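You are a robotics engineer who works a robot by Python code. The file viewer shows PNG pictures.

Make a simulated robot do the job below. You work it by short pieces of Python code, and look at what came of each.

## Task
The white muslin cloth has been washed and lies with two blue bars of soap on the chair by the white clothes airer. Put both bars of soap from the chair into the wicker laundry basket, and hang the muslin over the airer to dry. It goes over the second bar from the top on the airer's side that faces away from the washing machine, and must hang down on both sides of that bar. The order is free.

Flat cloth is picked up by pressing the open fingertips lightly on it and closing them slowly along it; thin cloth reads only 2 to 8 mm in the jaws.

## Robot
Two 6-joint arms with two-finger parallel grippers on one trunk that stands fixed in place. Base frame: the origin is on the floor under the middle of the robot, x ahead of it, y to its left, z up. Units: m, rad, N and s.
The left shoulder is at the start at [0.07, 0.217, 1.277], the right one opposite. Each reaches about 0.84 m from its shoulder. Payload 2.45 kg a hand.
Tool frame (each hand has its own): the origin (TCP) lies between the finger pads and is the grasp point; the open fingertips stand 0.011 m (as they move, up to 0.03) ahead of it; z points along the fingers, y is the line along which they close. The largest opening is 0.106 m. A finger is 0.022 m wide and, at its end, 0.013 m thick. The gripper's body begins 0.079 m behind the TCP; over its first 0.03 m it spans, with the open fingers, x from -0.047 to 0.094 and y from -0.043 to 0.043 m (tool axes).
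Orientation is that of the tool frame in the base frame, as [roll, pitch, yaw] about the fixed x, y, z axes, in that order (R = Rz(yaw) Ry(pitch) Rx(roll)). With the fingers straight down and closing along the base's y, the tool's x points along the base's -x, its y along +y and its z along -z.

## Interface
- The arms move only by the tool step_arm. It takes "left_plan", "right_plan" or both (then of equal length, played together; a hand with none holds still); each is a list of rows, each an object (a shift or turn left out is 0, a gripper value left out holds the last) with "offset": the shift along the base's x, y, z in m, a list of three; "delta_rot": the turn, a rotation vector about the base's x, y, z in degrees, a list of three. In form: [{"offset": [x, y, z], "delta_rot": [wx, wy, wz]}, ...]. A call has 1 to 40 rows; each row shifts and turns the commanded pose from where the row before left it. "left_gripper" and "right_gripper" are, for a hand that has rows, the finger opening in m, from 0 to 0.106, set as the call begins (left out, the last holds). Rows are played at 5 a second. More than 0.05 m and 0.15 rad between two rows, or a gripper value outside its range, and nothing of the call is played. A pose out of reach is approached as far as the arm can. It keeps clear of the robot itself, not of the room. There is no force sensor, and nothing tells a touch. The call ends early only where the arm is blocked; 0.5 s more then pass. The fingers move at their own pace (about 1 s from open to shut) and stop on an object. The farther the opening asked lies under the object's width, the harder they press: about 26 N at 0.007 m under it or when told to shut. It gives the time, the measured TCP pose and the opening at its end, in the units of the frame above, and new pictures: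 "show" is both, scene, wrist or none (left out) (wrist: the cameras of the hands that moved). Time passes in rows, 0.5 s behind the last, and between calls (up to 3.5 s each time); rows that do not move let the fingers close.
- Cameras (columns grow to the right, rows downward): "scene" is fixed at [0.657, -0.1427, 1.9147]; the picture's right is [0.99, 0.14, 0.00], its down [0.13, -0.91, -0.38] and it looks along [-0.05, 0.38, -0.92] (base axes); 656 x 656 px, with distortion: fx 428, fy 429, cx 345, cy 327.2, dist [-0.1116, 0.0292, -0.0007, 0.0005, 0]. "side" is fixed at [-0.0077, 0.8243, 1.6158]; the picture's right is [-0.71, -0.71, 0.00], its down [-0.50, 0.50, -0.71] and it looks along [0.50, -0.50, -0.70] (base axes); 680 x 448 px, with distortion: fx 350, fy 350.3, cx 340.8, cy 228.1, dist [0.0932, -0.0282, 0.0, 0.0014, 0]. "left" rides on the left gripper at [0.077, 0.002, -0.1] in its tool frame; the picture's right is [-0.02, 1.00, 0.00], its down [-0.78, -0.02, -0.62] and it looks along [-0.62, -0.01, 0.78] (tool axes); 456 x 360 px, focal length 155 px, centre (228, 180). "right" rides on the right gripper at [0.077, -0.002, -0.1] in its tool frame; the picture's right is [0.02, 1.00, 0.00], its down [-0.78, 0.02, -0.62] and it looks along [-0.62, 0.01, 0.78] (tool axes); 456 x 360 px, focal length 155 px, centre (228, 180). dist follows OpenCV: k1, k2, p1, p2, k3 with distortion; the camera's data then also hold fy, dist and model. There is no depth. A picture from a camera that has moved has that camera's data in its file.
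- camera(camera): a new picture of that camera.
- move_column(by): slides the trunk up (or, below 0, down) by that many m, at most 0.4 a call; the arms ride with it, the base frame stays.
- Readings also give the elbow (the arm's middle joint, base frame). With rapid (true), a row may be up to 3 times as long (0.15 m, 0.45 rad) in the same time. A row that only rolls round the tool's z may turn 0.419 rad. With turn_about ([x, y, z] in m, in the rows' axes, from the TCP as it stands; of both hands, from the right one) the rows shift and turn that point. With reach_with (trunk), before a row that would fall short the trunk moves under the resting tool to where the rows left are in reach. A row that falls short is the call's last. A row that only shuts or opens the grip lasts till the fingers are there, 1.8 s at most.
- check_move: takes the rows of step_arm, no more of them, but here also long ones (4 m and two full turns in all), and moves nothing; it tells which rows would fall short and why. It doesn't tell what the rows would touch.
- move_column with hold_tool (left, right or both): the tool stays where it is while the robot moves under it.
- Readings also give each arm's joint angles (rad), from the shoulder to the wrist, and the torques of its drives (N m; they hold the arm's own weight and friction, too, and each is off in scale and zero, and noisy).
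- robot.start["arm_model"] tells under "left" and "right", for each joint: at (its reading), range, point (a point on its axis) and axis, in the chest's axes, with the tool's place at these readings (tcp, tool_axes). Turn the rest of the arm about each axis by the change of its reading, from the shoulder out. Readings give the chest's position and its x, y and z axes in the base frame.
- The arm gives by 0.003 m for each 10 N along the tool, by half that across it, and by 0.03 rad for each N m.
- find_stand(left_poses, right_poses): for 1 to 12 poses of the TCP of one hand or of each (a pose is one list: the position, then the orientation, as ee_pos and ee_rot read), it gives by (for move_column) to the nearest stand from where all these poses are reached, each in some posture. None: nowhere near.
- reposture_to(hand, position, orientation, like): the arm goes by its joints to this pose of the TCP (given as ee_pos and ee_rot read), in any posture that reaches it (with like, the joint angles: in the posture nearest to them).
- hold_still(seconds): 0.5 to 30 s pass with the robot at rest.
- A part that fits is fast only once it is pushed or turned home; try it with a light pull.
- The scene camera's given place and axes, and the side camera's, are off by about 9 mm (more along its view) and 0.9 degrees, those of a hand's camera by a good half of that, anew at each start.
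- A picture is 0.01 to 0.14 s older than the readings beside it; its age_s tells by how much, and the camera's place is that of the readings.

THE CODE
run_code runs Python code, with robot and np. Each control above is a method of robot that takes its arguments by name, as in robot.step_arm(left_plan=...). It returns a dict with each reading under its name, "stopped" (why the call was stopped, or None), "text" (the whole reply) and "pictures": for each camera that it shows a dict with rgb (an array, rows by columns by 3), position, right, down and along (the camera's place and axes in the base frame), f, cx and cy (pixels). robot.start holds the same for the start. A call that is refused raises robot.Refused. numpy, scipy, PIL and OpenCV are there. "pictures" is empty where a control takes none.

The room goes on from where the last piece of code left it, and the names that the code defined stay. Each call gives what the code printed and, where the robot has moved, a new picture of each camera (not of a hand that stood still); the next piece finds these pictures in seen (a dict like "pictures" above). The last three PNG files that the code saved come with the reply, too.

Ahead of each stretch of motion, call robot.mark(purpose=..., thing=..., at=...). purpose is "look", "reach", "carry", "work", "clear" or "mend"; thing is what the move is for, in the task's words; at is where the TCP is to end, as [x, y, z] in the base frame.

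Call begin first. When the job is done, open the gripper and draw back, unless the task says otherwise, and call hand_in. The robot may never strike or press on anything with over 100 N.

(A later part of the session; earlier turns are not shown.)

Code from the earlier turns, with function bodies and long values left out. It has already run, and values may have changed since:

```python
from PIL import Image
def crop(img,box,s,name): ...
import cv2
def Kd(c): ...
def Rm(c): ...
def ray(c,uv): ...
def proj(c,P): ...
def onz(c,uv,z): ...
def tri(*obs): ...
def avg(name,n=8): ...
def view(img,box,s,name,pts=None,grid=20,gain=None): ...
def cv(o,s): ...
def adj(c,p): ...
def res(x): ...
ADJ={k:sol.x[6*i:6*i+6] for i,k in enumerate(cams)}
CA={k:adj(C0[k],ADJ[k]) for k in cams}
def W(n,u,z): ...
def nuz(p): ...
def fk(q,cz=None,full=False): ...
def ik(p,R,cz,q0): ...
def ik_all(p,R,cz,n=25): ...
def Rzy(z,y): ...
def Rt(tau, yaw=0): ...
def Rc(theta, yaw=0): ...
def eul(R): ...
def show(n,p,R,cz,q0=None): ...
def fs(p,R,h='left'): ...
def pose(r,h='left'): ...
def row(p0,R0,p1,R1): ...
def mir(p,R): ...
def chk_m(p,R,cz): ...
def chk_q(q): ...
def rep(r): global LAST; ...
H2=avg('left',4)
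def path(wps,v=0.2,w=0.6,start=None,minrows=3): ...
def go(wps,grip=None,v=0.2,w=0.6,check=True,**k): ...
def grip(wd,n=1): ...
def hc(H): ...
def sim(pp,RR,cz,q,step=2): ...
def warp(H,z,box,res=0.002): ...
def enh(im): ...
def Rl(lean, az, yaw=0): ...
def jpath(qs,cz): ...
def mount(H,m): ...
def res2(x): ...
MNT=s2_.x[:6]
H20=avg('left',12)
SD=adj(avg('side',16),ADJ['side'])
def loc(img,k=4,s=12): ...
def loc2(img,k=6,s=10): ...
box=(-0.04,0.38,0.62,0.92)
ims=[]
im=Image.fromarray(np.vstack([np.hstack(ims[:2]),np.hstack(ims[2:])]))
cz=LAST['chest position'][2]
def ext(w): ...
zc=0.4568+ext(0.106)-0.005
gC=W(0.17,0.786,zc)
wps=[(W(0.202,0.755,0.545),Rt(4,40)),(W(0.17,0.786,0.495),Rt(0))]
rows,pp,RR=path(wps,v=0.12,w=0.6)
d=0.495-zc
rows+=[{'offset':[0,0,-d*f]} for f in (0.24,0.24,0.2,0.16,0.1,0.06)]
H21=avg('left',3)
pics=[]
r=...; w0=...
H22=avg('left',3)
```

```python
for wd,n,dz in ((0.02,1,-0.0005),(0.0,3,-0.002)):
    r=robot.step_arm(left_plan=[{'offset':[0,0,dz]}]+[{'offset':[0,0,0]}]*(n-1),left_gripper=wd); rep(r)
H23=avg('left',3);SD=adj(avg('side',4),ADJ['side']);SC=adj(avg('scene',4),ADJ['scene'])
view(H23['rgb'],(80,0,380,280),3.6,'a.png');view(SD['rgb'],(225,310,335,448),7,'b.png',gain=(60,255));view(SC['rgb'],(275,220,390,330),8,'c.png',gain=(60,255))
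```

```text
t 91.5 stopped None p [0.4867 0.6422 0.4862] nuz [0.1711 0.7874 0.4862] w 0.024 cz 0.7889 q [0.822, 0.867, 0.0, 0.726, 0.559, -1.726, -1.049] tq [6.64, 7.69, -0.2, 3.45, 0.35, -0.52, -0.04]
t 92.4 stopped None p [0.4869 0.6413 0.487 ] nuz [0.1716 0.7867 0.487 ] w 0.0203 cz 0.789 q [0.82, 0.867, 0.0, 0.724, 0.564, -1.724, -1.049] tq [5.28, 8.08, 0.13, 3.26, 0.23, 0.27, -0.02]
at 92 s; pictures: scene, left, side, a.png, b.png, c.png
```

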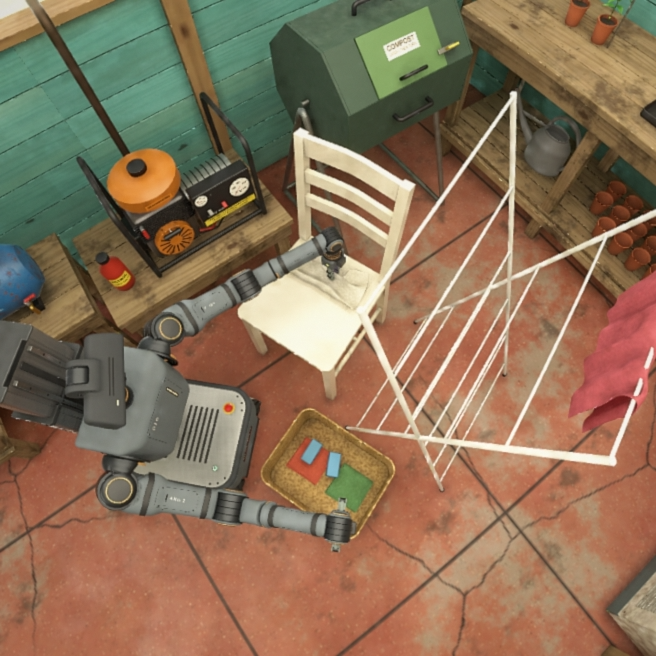

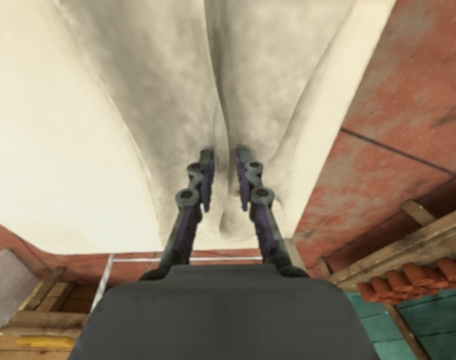

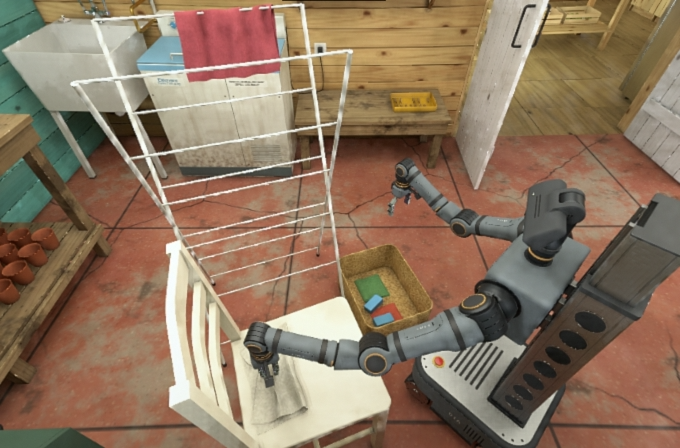

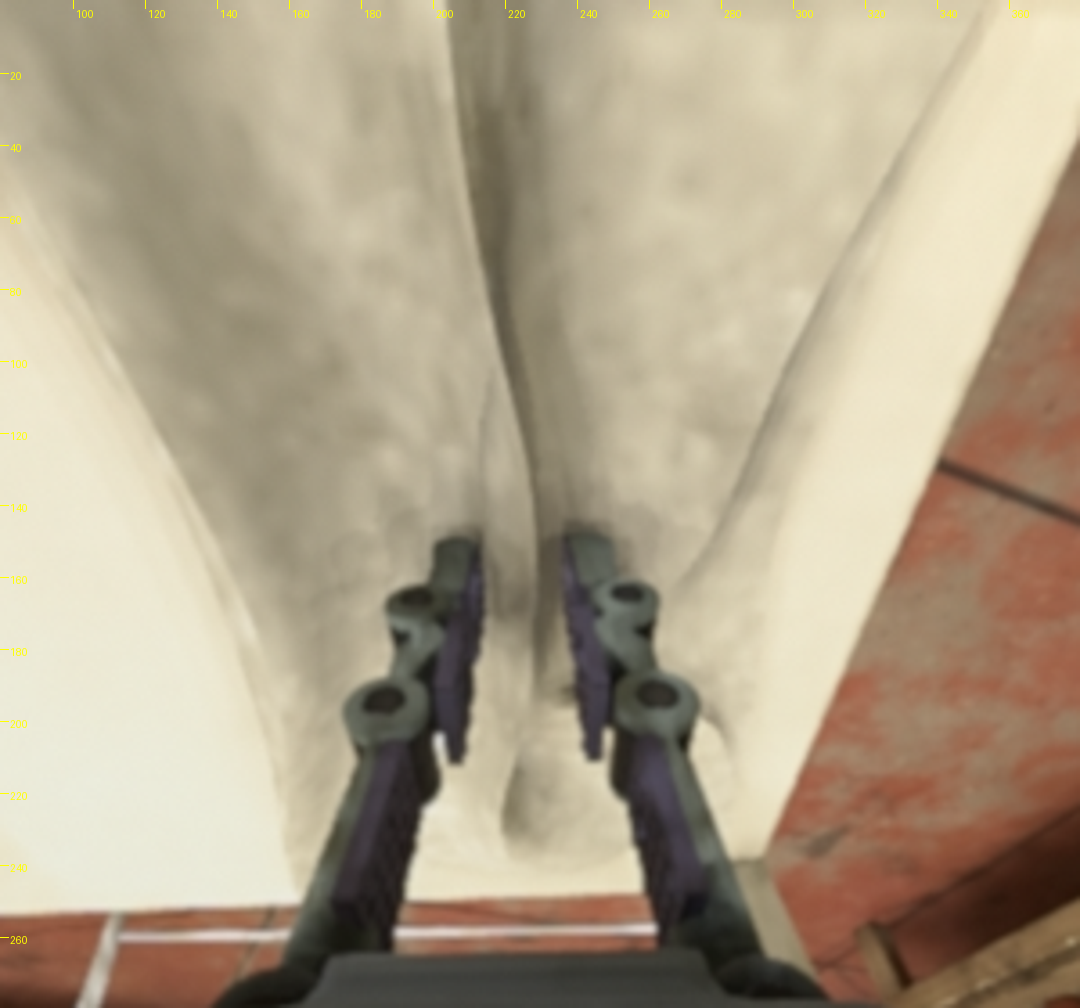

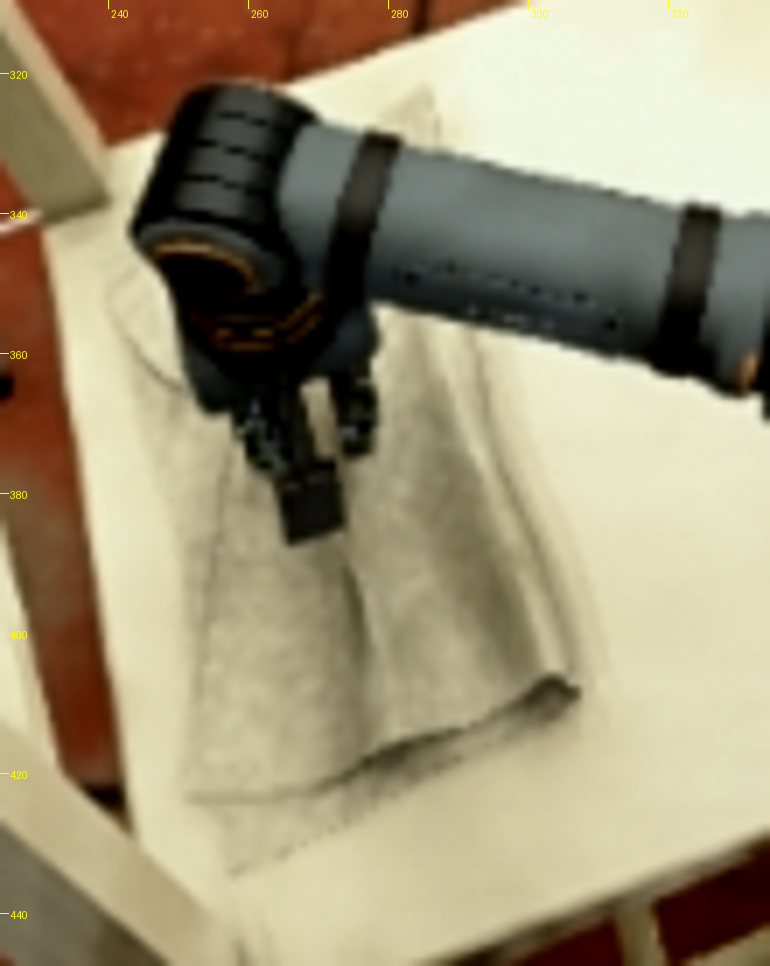

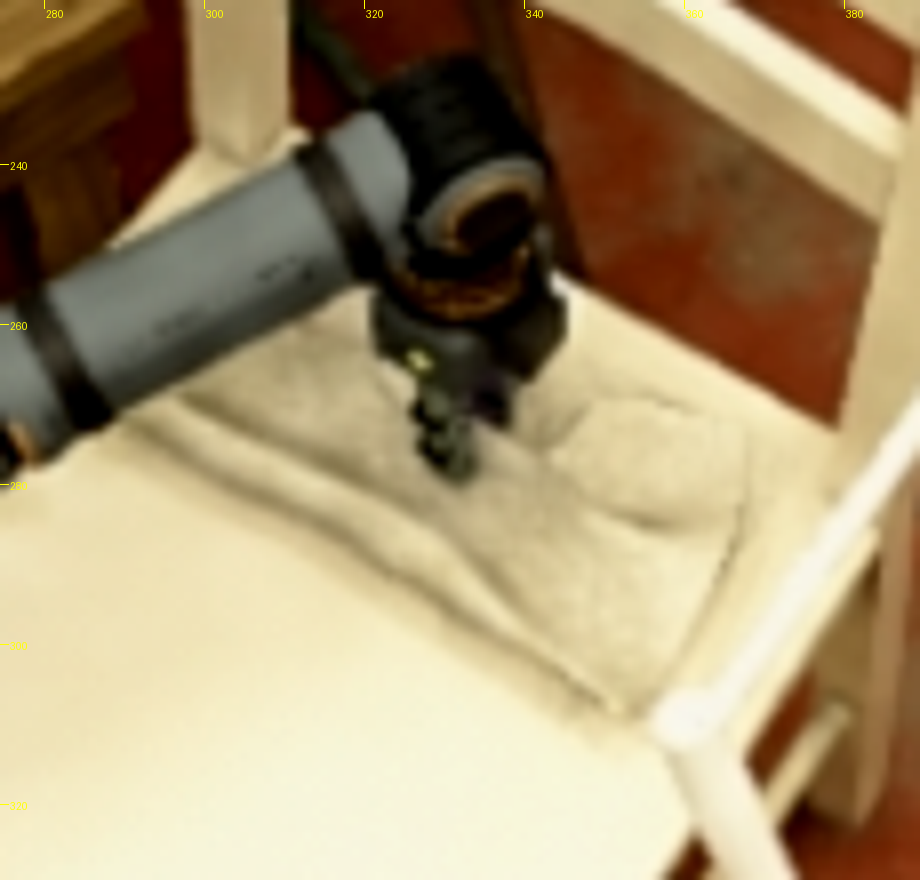

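```python
robot.mark(purpose='carry',thing='white muslin cloth',at=W(0.68,0.55,1.09).tolist())
r=robot.step_arm(left_plan=[{'offset':[0,0,0.003]}]*4+[{'offset':[0,0,0.001]}]*2); rep(r)
H24=avg('left',3)
view(H24['rgb'],(130,60,330,260),5,'a.png')
```

```text
t 94.0 stopped None p [0.4874 0.6424 0.4927] nuz [0.1716 0.7879 0.4927] w 0.0198 cz 0.7887 q [0.836, 0.871, 0.0, 0.726, 0.557, -1.745, -1.051] tq [11.18, 14.45, 0.11, 7.2, -0.1, -0.03, -0.1]
at 94 s; pictures: scene, left, side, a.png
```

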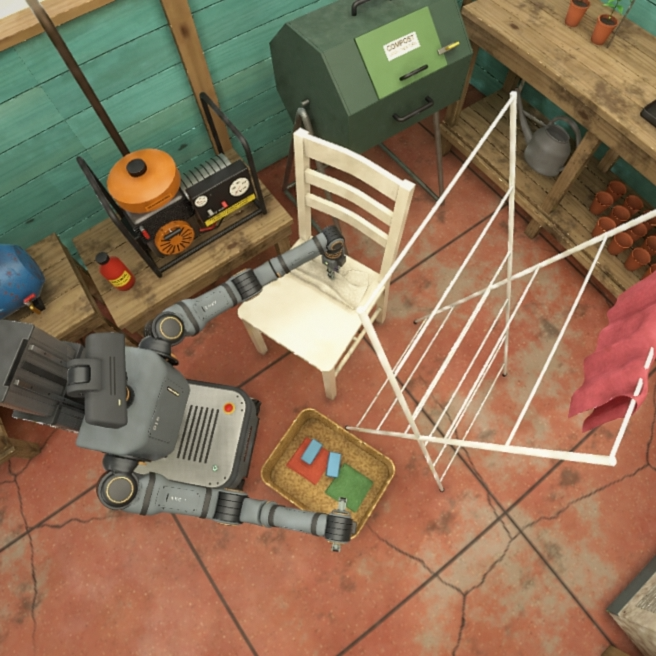

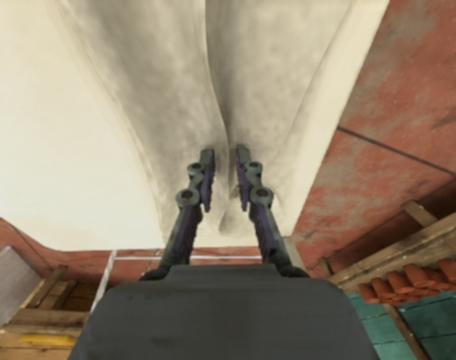

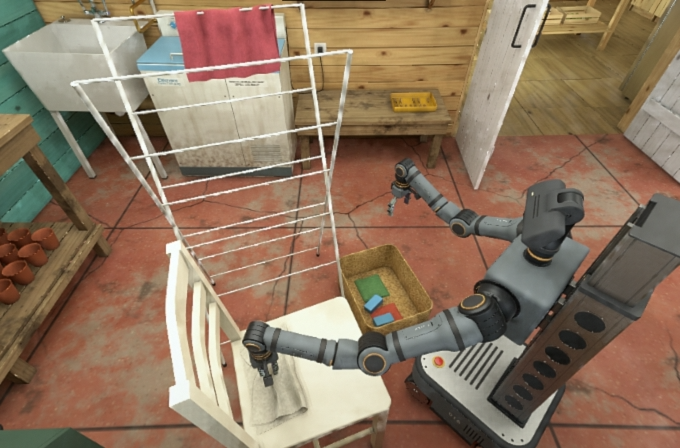

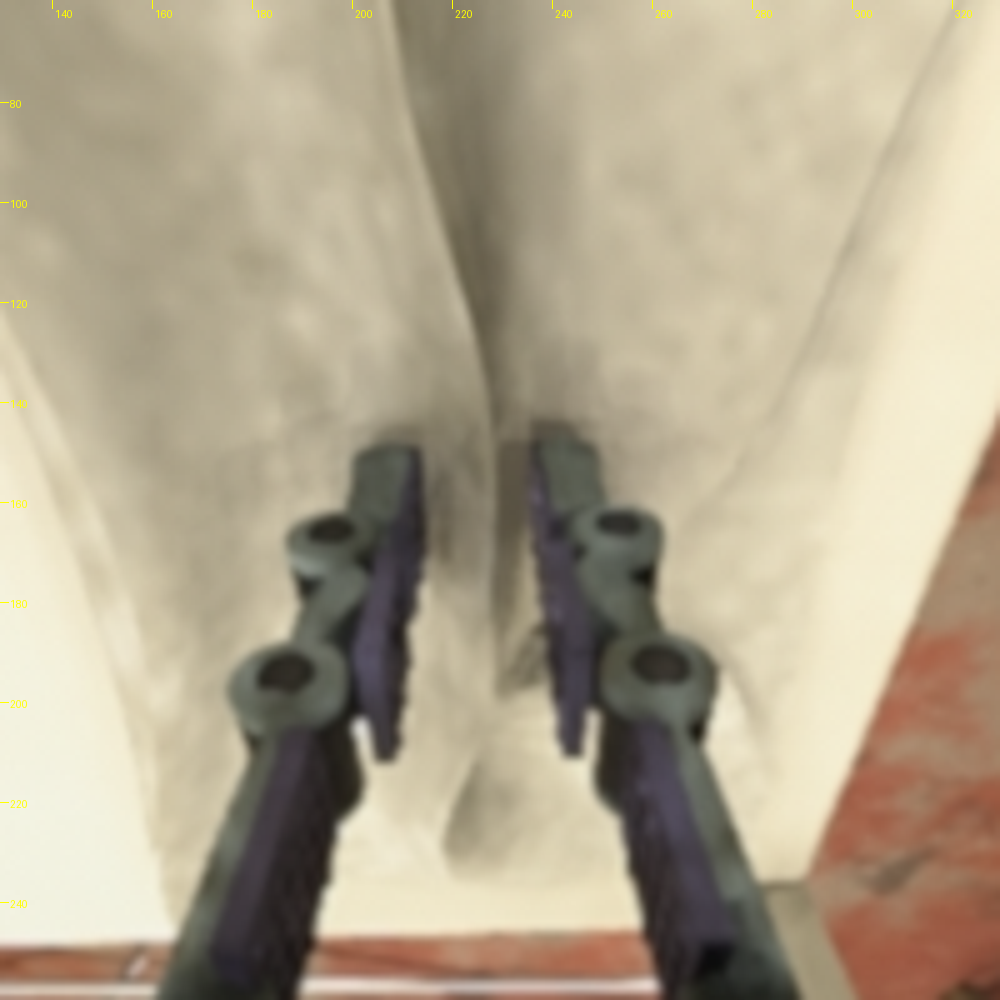

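```python
r=go([(W(0.172,0.78,0.53),Rt(0)),(W(0.178,0.745,0.585),Rt(5,-8))],v=0.06,w=0.3)
H25=avg('left',2);SD=adj(avg('side',3),ADJ['side']);SC=adj(avg('scene',3),ADJ['scene'])
view(SD['rgb'],(205,280,355,448),6,'b.png',gain=(40,255));view(SC['rgb'],(265,200,400,340),7,'c.png',gain=(40,255))
```

```text
11 rows; err [0.001  0.0003 0.0012]
t 96.6 stopped None p [0.4761 0.6011 0.5862] nuz [0.1788 0.7457 0.5862] w 0.0 cz 0.7887 q [0.67, 1.042, 0.0, 1.159, 0.906, -1.937, -0.937] tq [9.94, 16.83, -0.08, 5.76, 0.05, -0.05, -0.05]
at 97 s; pictures: scene, left, side, b.png, c.png
```

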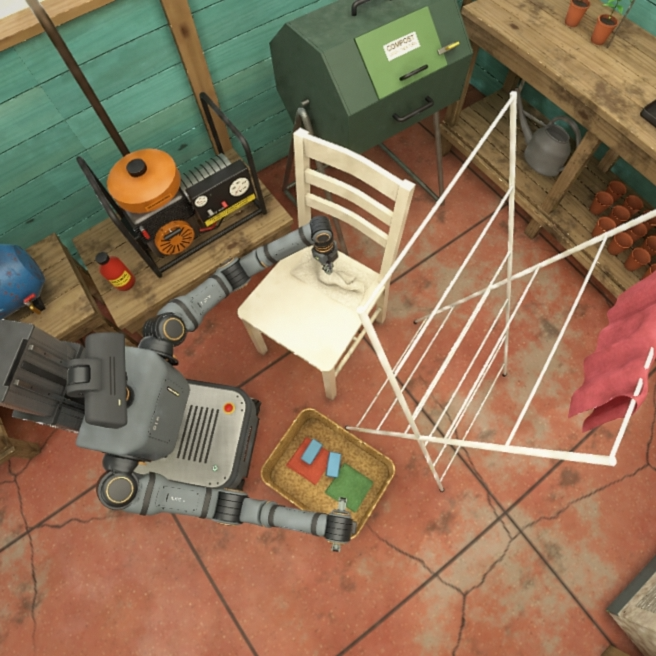

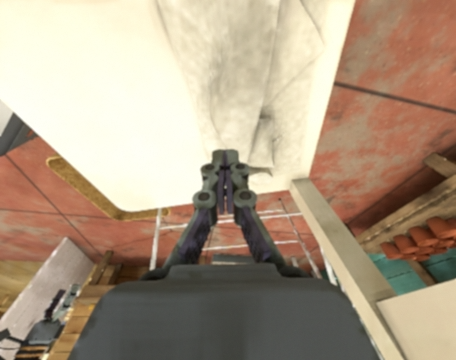

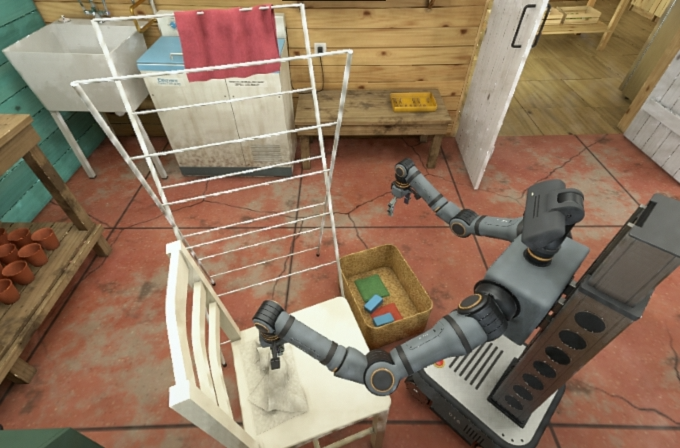

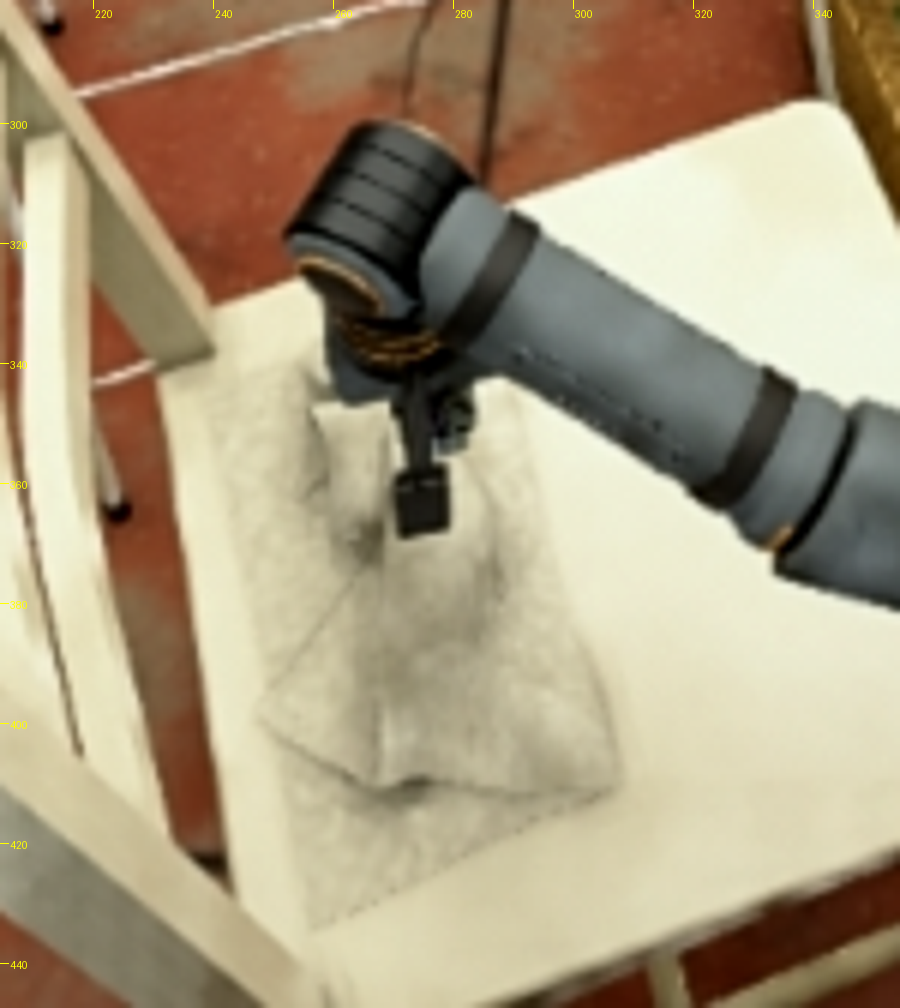

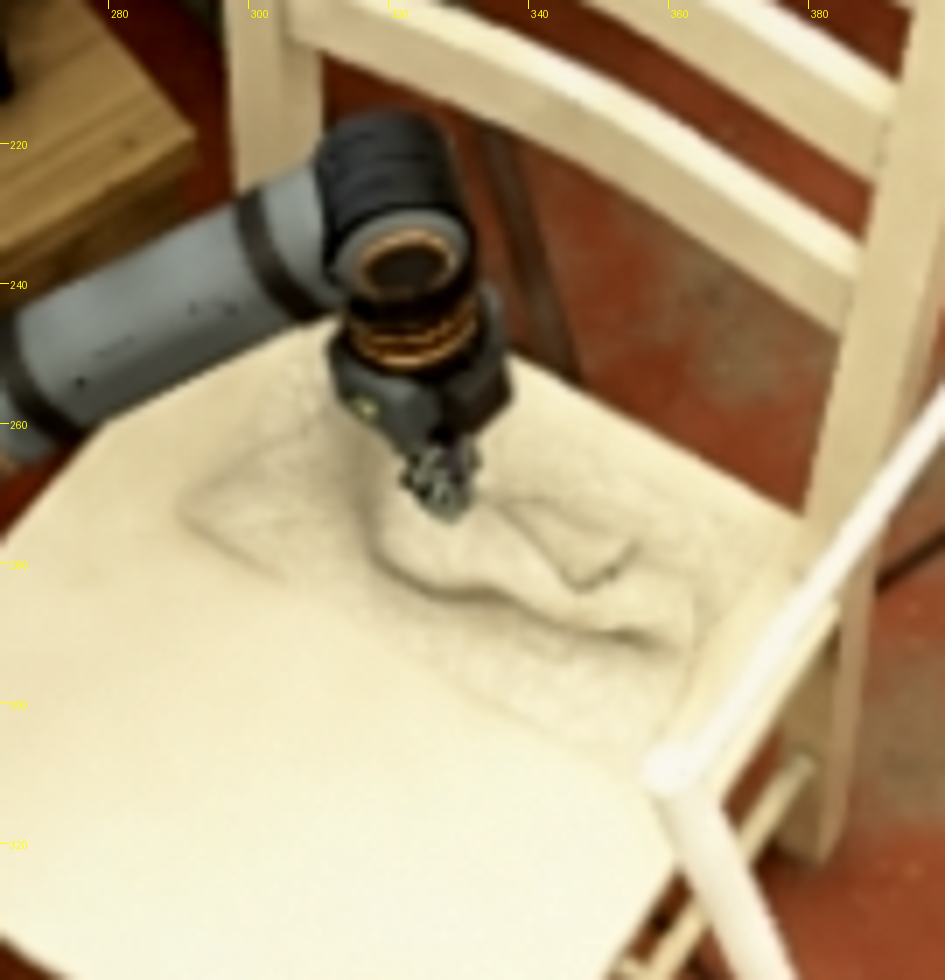

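```python
H25=avg('left',12);SD=adj(avg('side',16),ADJ['side']);SC=adj(avg('scene',16),ADJ['scene'])
view(H25['rgb'],(130,0,360,220),4.8,'a.png',gain=(130,255))
view(SD['rgb'],(230,325,320,440),9,'b.png',gain=(110,245),grid=10);view(SC['rgb'],(280,235,385,320),10,'c.png',gain=(130,255),grid=10)
```

```text
at 97 s; pictures: a.png, b.png, c.png
```

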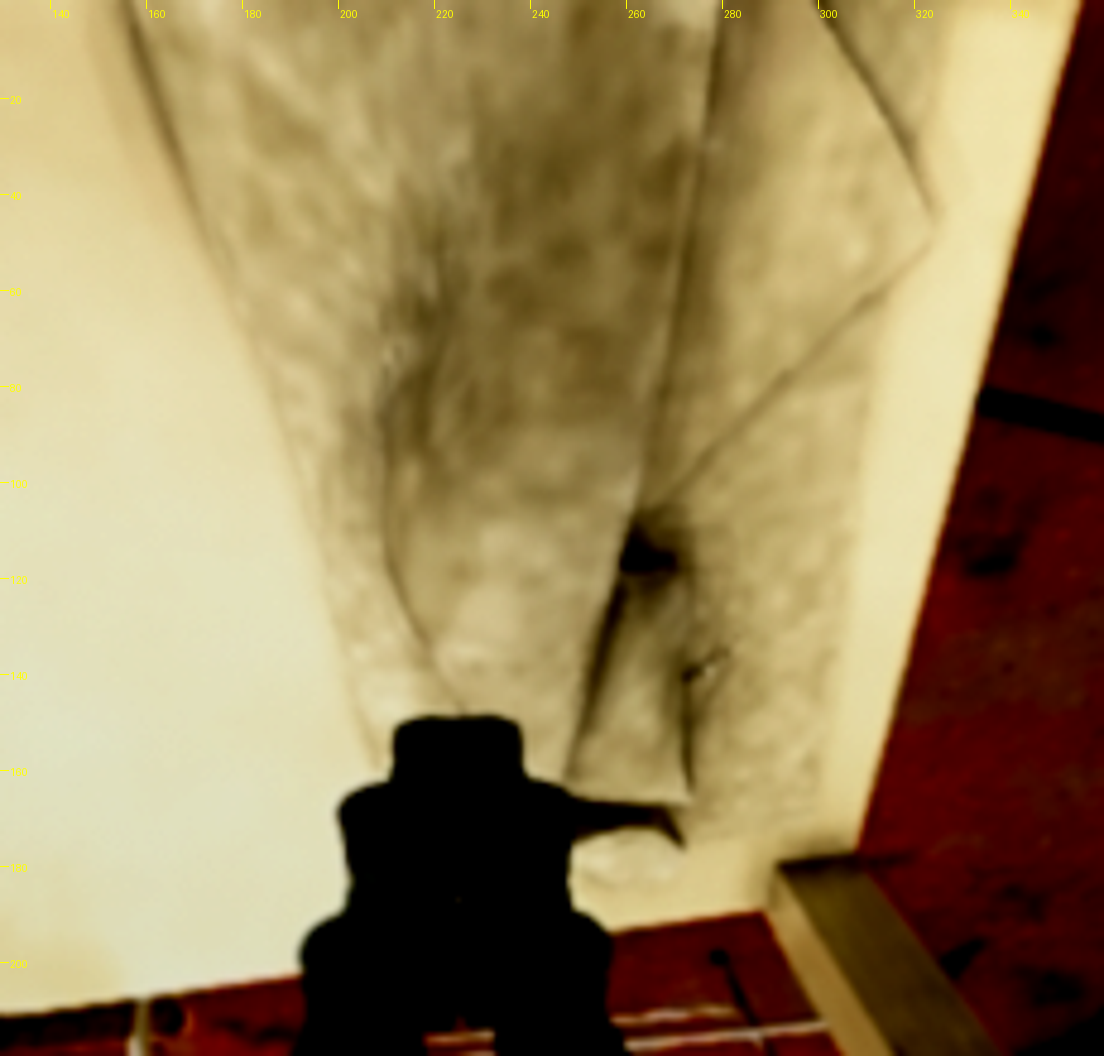

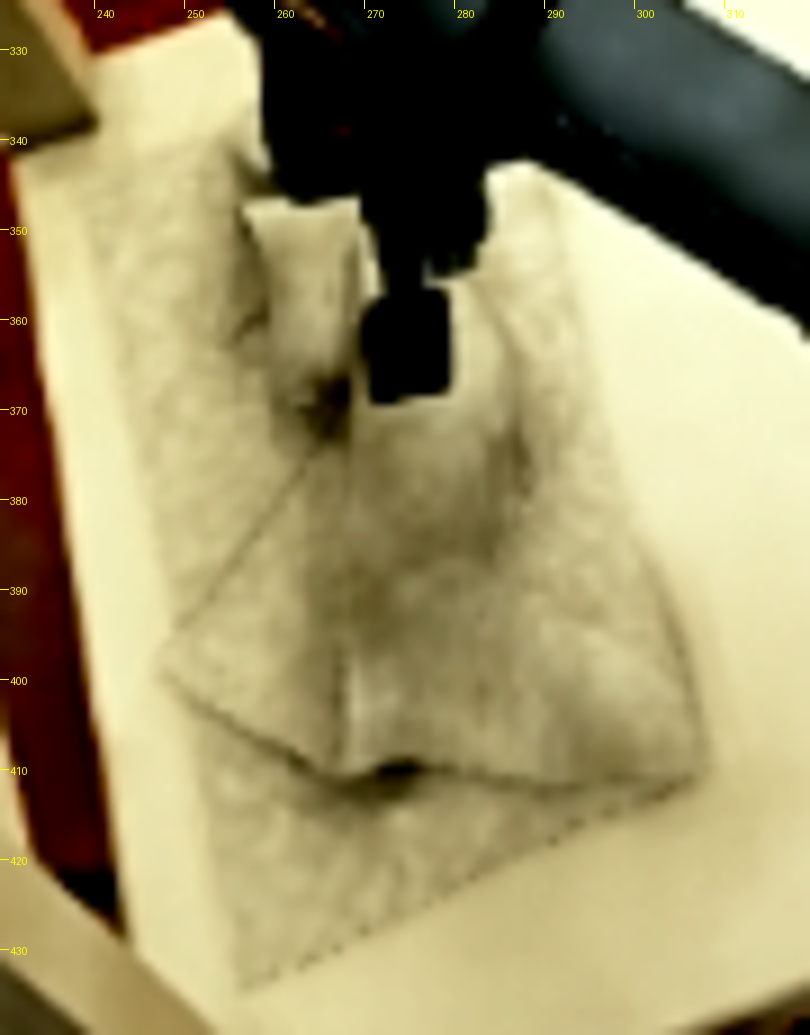

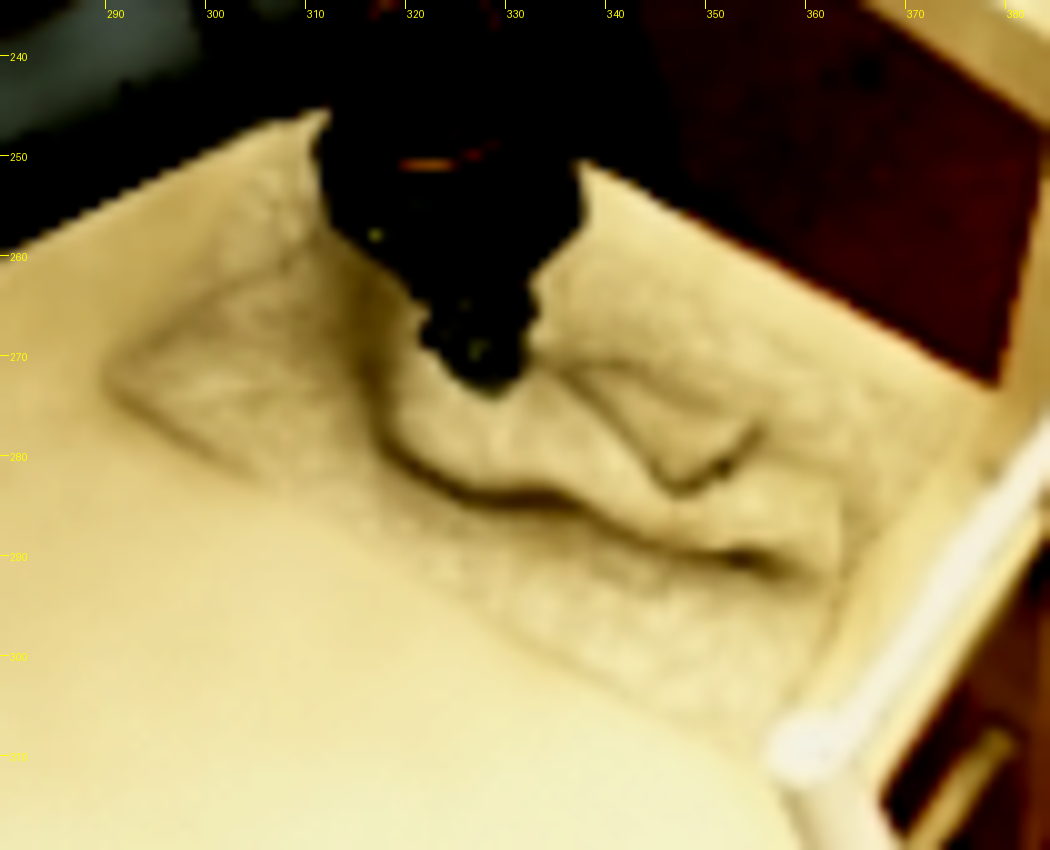

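```python
hh=cv((130,0),4.8);dd=cv((230,325),9);ss_=cv((280,235),10);HM=mount(H25,MNT)
for nm,obs in dict(flap=[(HM,hh(690,800)),(SD,dd(243,205))],flap3=[(HM,hh(690,800)),(SD,dd(243,205)),(SC,ss_(735,455))],notch=[(HM,hh(568,780)),(SC,ss_(675,480))],hole=[(HM,hh(645,555)),(SD,dd(328,410))],corner=[(HM,hh(940,220)),(SD,dd(158,668))],fc=[(SD,dd(705,775)),(SC,ss_(103,378))]).items():
    P,e=tri(*obs);print(nm,nuz(P),e)
for z in (0.457,0.47,0.485,0.5):
    print(z)
    print('  front outline hand',[tuple(nuz(onz(HM,hh(*p),z))[:2].round(3).tolist()) for p in [(440,230),(400,380),(386,450),(388,560),(420,630),(465,710)]])
    print('  front outline side',[tuple(nuz(onz(SD,dd(*p),z))[:2].round(3).tolist()) for p in [(495,540),(518,460),(515,350),(480,280)]])
    print('  front scene',[tuple(nuz(onz(SC,ss_(*p),z))[:2].round(3).tolist()) for p in [(385,380),(400,445),(465,487),(550,492),(650,545),(745,553)]])
    print('  back outline hand',[tuple(nuz(onz(HM,hh(*p),z))[:2].round(3).tolist()) for p in [(712,0),(680,250),(640,480),(615,590),(568,770)]])
    print('  back scene',[tuple(nuz(onz(SC,ss_(*p),z))[:2].round(3).tolist()) for p in [(560,378),(620,435),(665,488)]])
box=(-0.02,0.36,0.64,0.90); ims=[]
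for H in (HM,SD,SC):
    row_=[]
    for z in (0.457,0.485):
        w=np.clip((warp(H,z,box,0.001).astype(float)-120)*255/130,0,255).astype(np.uint8).copy()
        for n_ in np.arange(0,0.36,0.05):
            for u_ in np.arange(0.65,0.9,0.05): cv2.circle(w,(int(round((n_-box[0])*1000)),int(round((u_-box[2])*1000))),1,(255,0,0),-1)
        row_.append(w)
    ims.append(np.hstack(row_))
im=Image.fromarray(np.vstack(ims)); im.resize((int(im.width*1.6),int(im.height*1.6)),Image.BICUBIC).save('a.png')
```

```text
flap [0.2549 0.8084 0.4925] [0.0022, 0.0022]
flap3 [0.2563 0.8045 0.4869] [0.0068, 0.0037, 0.0098]
notch [0.242  0.7721 0.4882] [0.0003, 0.0003]
hole [0.1636 0.7919 0.5102] [0.0006, 0.0006]
corner [0.1195 0.8642 0.4658] [0.0002, 0.0002]
fc [0.0242 0.7008 0.4593] [0.0004, 0.0004]
0.457
  front outline hand [(0.104, 0.756), (0.131, 0.74), (0.147, 0.733), (0.175, 0.726), (0.198, 0.731), (0.23, 0.741)]
  front outline side [(0.123, 0.748), (0.146, 0.734), (0.185, 0.726), (0.215, 0.732)]
  front scene [(0.115, 0.761), (0.136, 0.741), (0.168, 0.74), (0.196, 0.756), (0.24, 0.758), (0.272, 0.775)]
  back outline hand [(0.079, 0.815), (0.117, 0.81), (0.165, 0.801), (0.196, 0.793), (0.261, 0.774)]
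  back scene [(0.171, 0.799), (0.205, 0.791), (0.232, 0.781)]
0.47
  front outline hand [(0.104, 0.756), (0.129, 0.741), (0.143, 0.734), (0.171, 0.728), (0.192, 0.733), (0.222, 0.742)]
  front outline side [(0.117, 0.748), (0.141, 0.734), (0.179, 0.726), (0.209, 0.732)]
  front scene [(0.12, 0.756), (0.141, 0.736), (0.172, 0.734), (0.2, 0.75), (0.244, 0.752), (0.276, 0.769)]
  back outline hand [(0.08, 0.812), (0.115, 0.807), (0.161, 0.798), (0.19, 0.791), (0.252, 0.773)]
  back scene [(0.176, 0.793), (0.209, 0.785), (0.235, 0.776)]
0.485
  front outline hand [(0.103, 0.756), (0.127, 0.743), (0.14, 0.736), (0.165, 0.731), (0.185, 0.735), (0.213, 0.743)]
  front outline side [(0.111, 0.748), (0.134, 0.734), (0.172, 0.726), (0.201, 0.732)]
  front scene [(0.126, 0.749), (0.146, 0.729), (0.177, 0.728), (0.205, 0.744), (0.248, 0.746), (0.28, 0.763)]
  back outline hand [(0.081, 0.808), (0.114, 0.804), (0.156, 0.796), (0.183, 0.789), (0.24, 0.772)]
  back scene [(0.181, 0.786), (0.213, 0.778), (0.24, 0.769)]
0.5
  front outline hand [(0.102, 0.756), (0.124, 0.744), (0.136, 0.738), (0.16, 0.733), (0.178, 0.737), (0.203, 0.744)]
  front outline side [(0.105, 0.748), (0.128, 0.734), (0.165, 0.726), (0.194, 0.732)]
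  front scene [(0.131, 0.743), (0.152, 0.723), (0.182, 0.722), (0.21, 0.738), (0.253, 0.74), (0.284, 0.756)]
  back outline hand [(0.082, 0.804), (0.112, 0.8), (0.151, 0.793), (0.176, 0.787), (0.229, 0.771)]
  back scene [(0.186, 0.779), (0.218, 0.772), (0.244, 0.762)]
at 97 s; pictures: a.png
```

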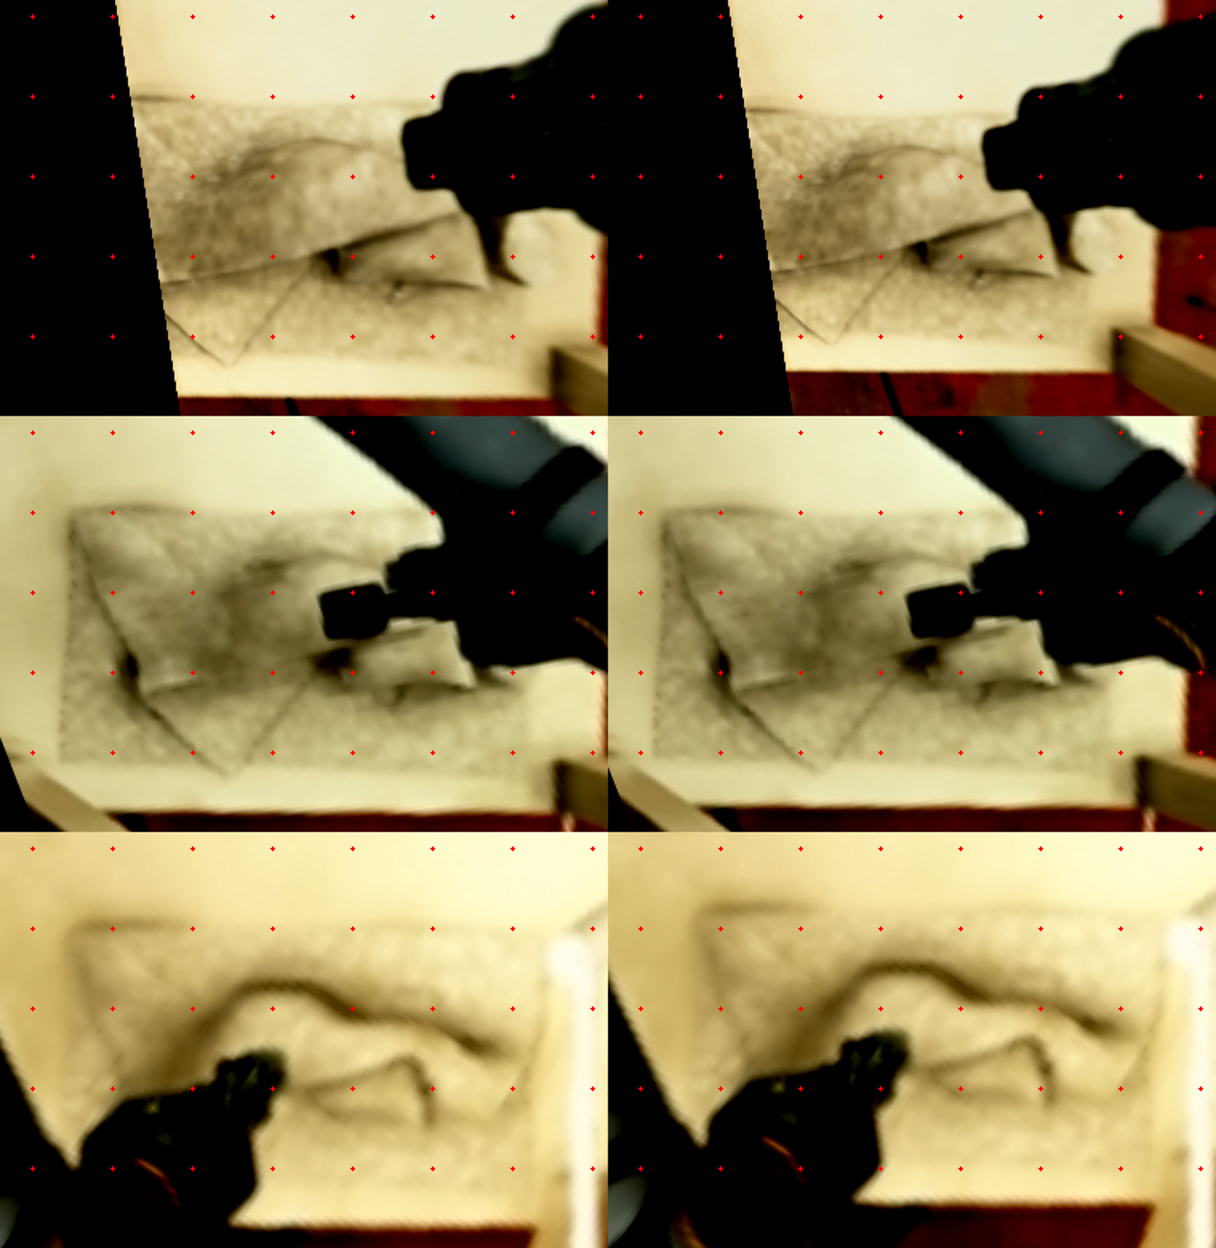

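```python
gC=W(0.172,0.762,0.488)
robot.mark(purpose='mend',thing='white muslin cloth',at=gC.tolist())
r=go([(W(0.174,0.76,0.55),Rt(1,-3)),(gC,Rt(0,-3))],grip=0.106,v=0.05,w=0.3)
H26=avg('left',6)
view(H26['rgb'],(80,0,380,280),3.6,'a.png',gain=(60,255))
```

```text
13 rows; err [-0.0007 -0.0016 -0.0017]
t 99.8 stopped None p [0.4761 0.6171 0.4863] nuz [0.172  0.7602 0.4863] w 0.1058 cz 0.7887 q [0.609, 0.929, 0.0, 0.99, 0.742, -1.775, -0.949] tq [9.44, 19.11, -0.06, 6.9, 0.0, -0.02, -0.03]
at 100 s; pictures: scene, left, side, a.png
```

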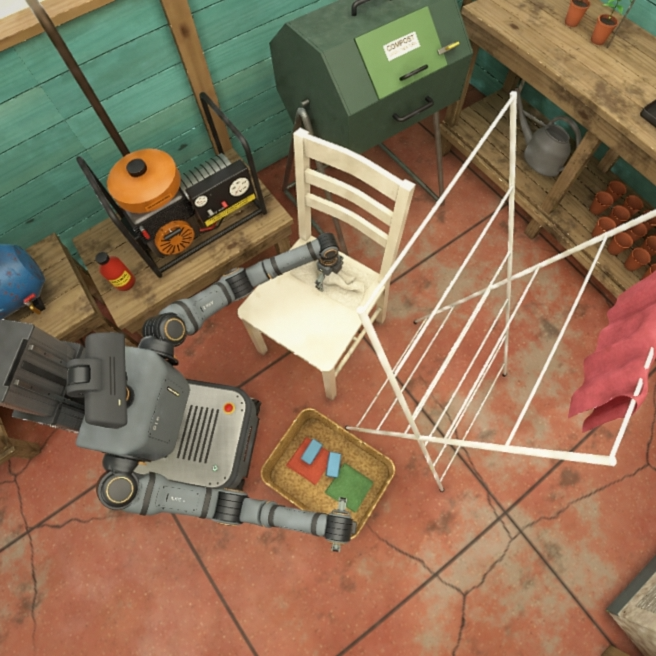

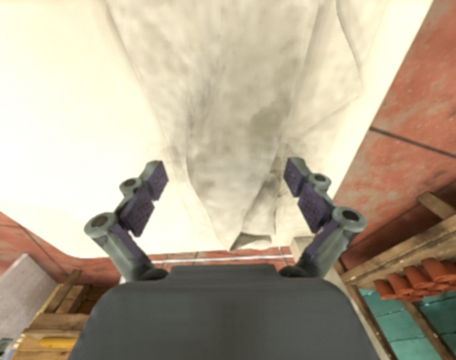

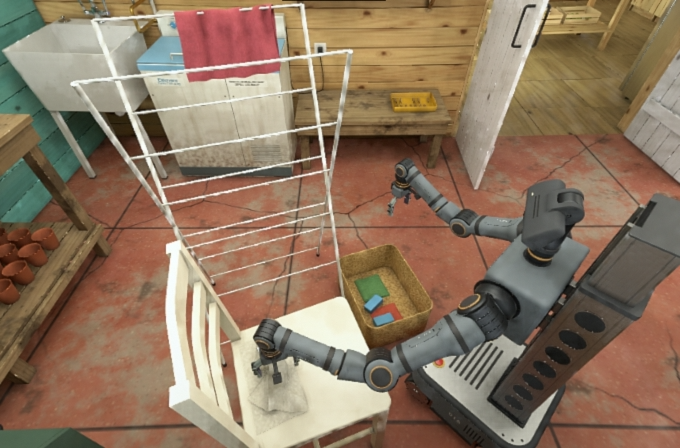

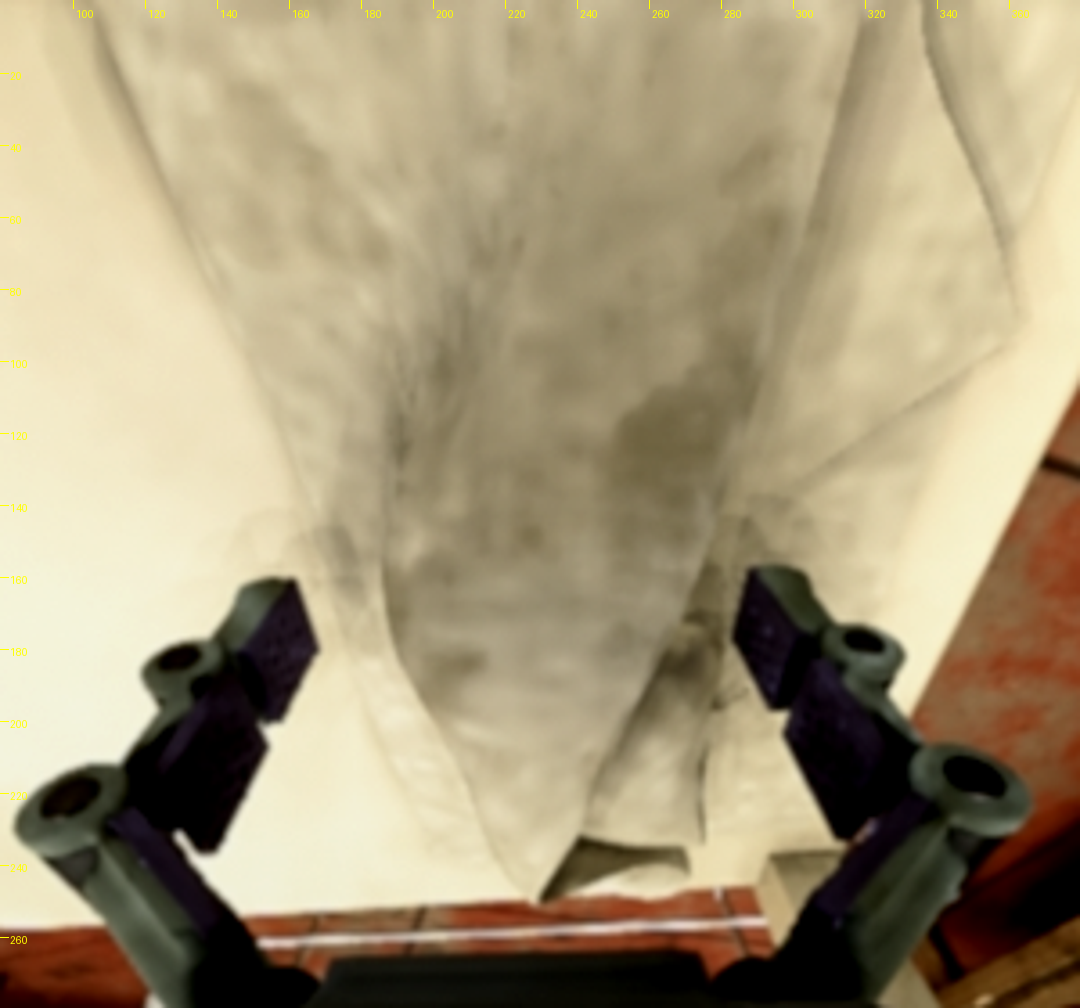

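```python
robot.mark(purpose='reach',thing='white muslin cloth',at=pose(LAST)[0].tolist())
pics=[]
for wd,n in ((0.075,1),(0.05,1),(0.025,1),(0.0,3)):
    r=robot.step_arm(left_plan=[{'offset':[0,0,0]}]*n,left_gripper=wd,show='wrist'); rep(r); pics.append(r['pictures']['left']['rgb'][40:280,90:370])
H27=avg('left',4)
view(H27['rgb'],(130,60,330,260),5,'a.png',gain=(30,255))
Image.fromarray(np.vstack([np.hstack(pics[:2]),np.hstack(pics[2:4])])).resize((1120,960)).save('c.png')
```

```text
t 100.8 stopped None p [0.4765 0.6164 0.4868] nuz [0.1727 0.7597 0.4868] w 0.0749 cz 0.7887 q [0.614, 0.929, 0.0, 0.984, 0.74, -1.777, -0.953] tq [9.61, 17.85, 0.0, 6.69, -0.04, -0.05, -0.03]
t 101.6 stopped None p [0.4767 0.6161 0.4866] nuz [0.173  0.7595 0.4866] w 0.05 cz 0.7887 q [0.616, 0.927, 0.0, 0.983, 0.738, -1.778, -0.955] tq [8.84, 17.94, 0.26, 6.49, 0.05, -0.09, 0.01]
t 102.8 stopped None p [0.4773 0.6169 0.4881] nuz [0.1732 0.7605 0.4881] w 0.0246 cz 0.7887 q [0.62, 0.925, 0.0, 0.981, 0.735, -1.78, -0.956] tq [9.13, 16.44, 0.26, 5.32, -0.28, 0.14, -0.09]
t 108.4 stopped None p [0.4769 0.6167 0.4879] nuz [0.1729 0.7602 0.4879] w 0.0032 cz 0.7887 q [0.616, 0.925, 0.0, 0.986, 0.733, -1.782, -0.953] tq [8.77, 17.6, -0.05, 6.03, -0.23, 0.13, -0.02]
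at 108 s; pictures: scene, left, side, a.png, c.png
```

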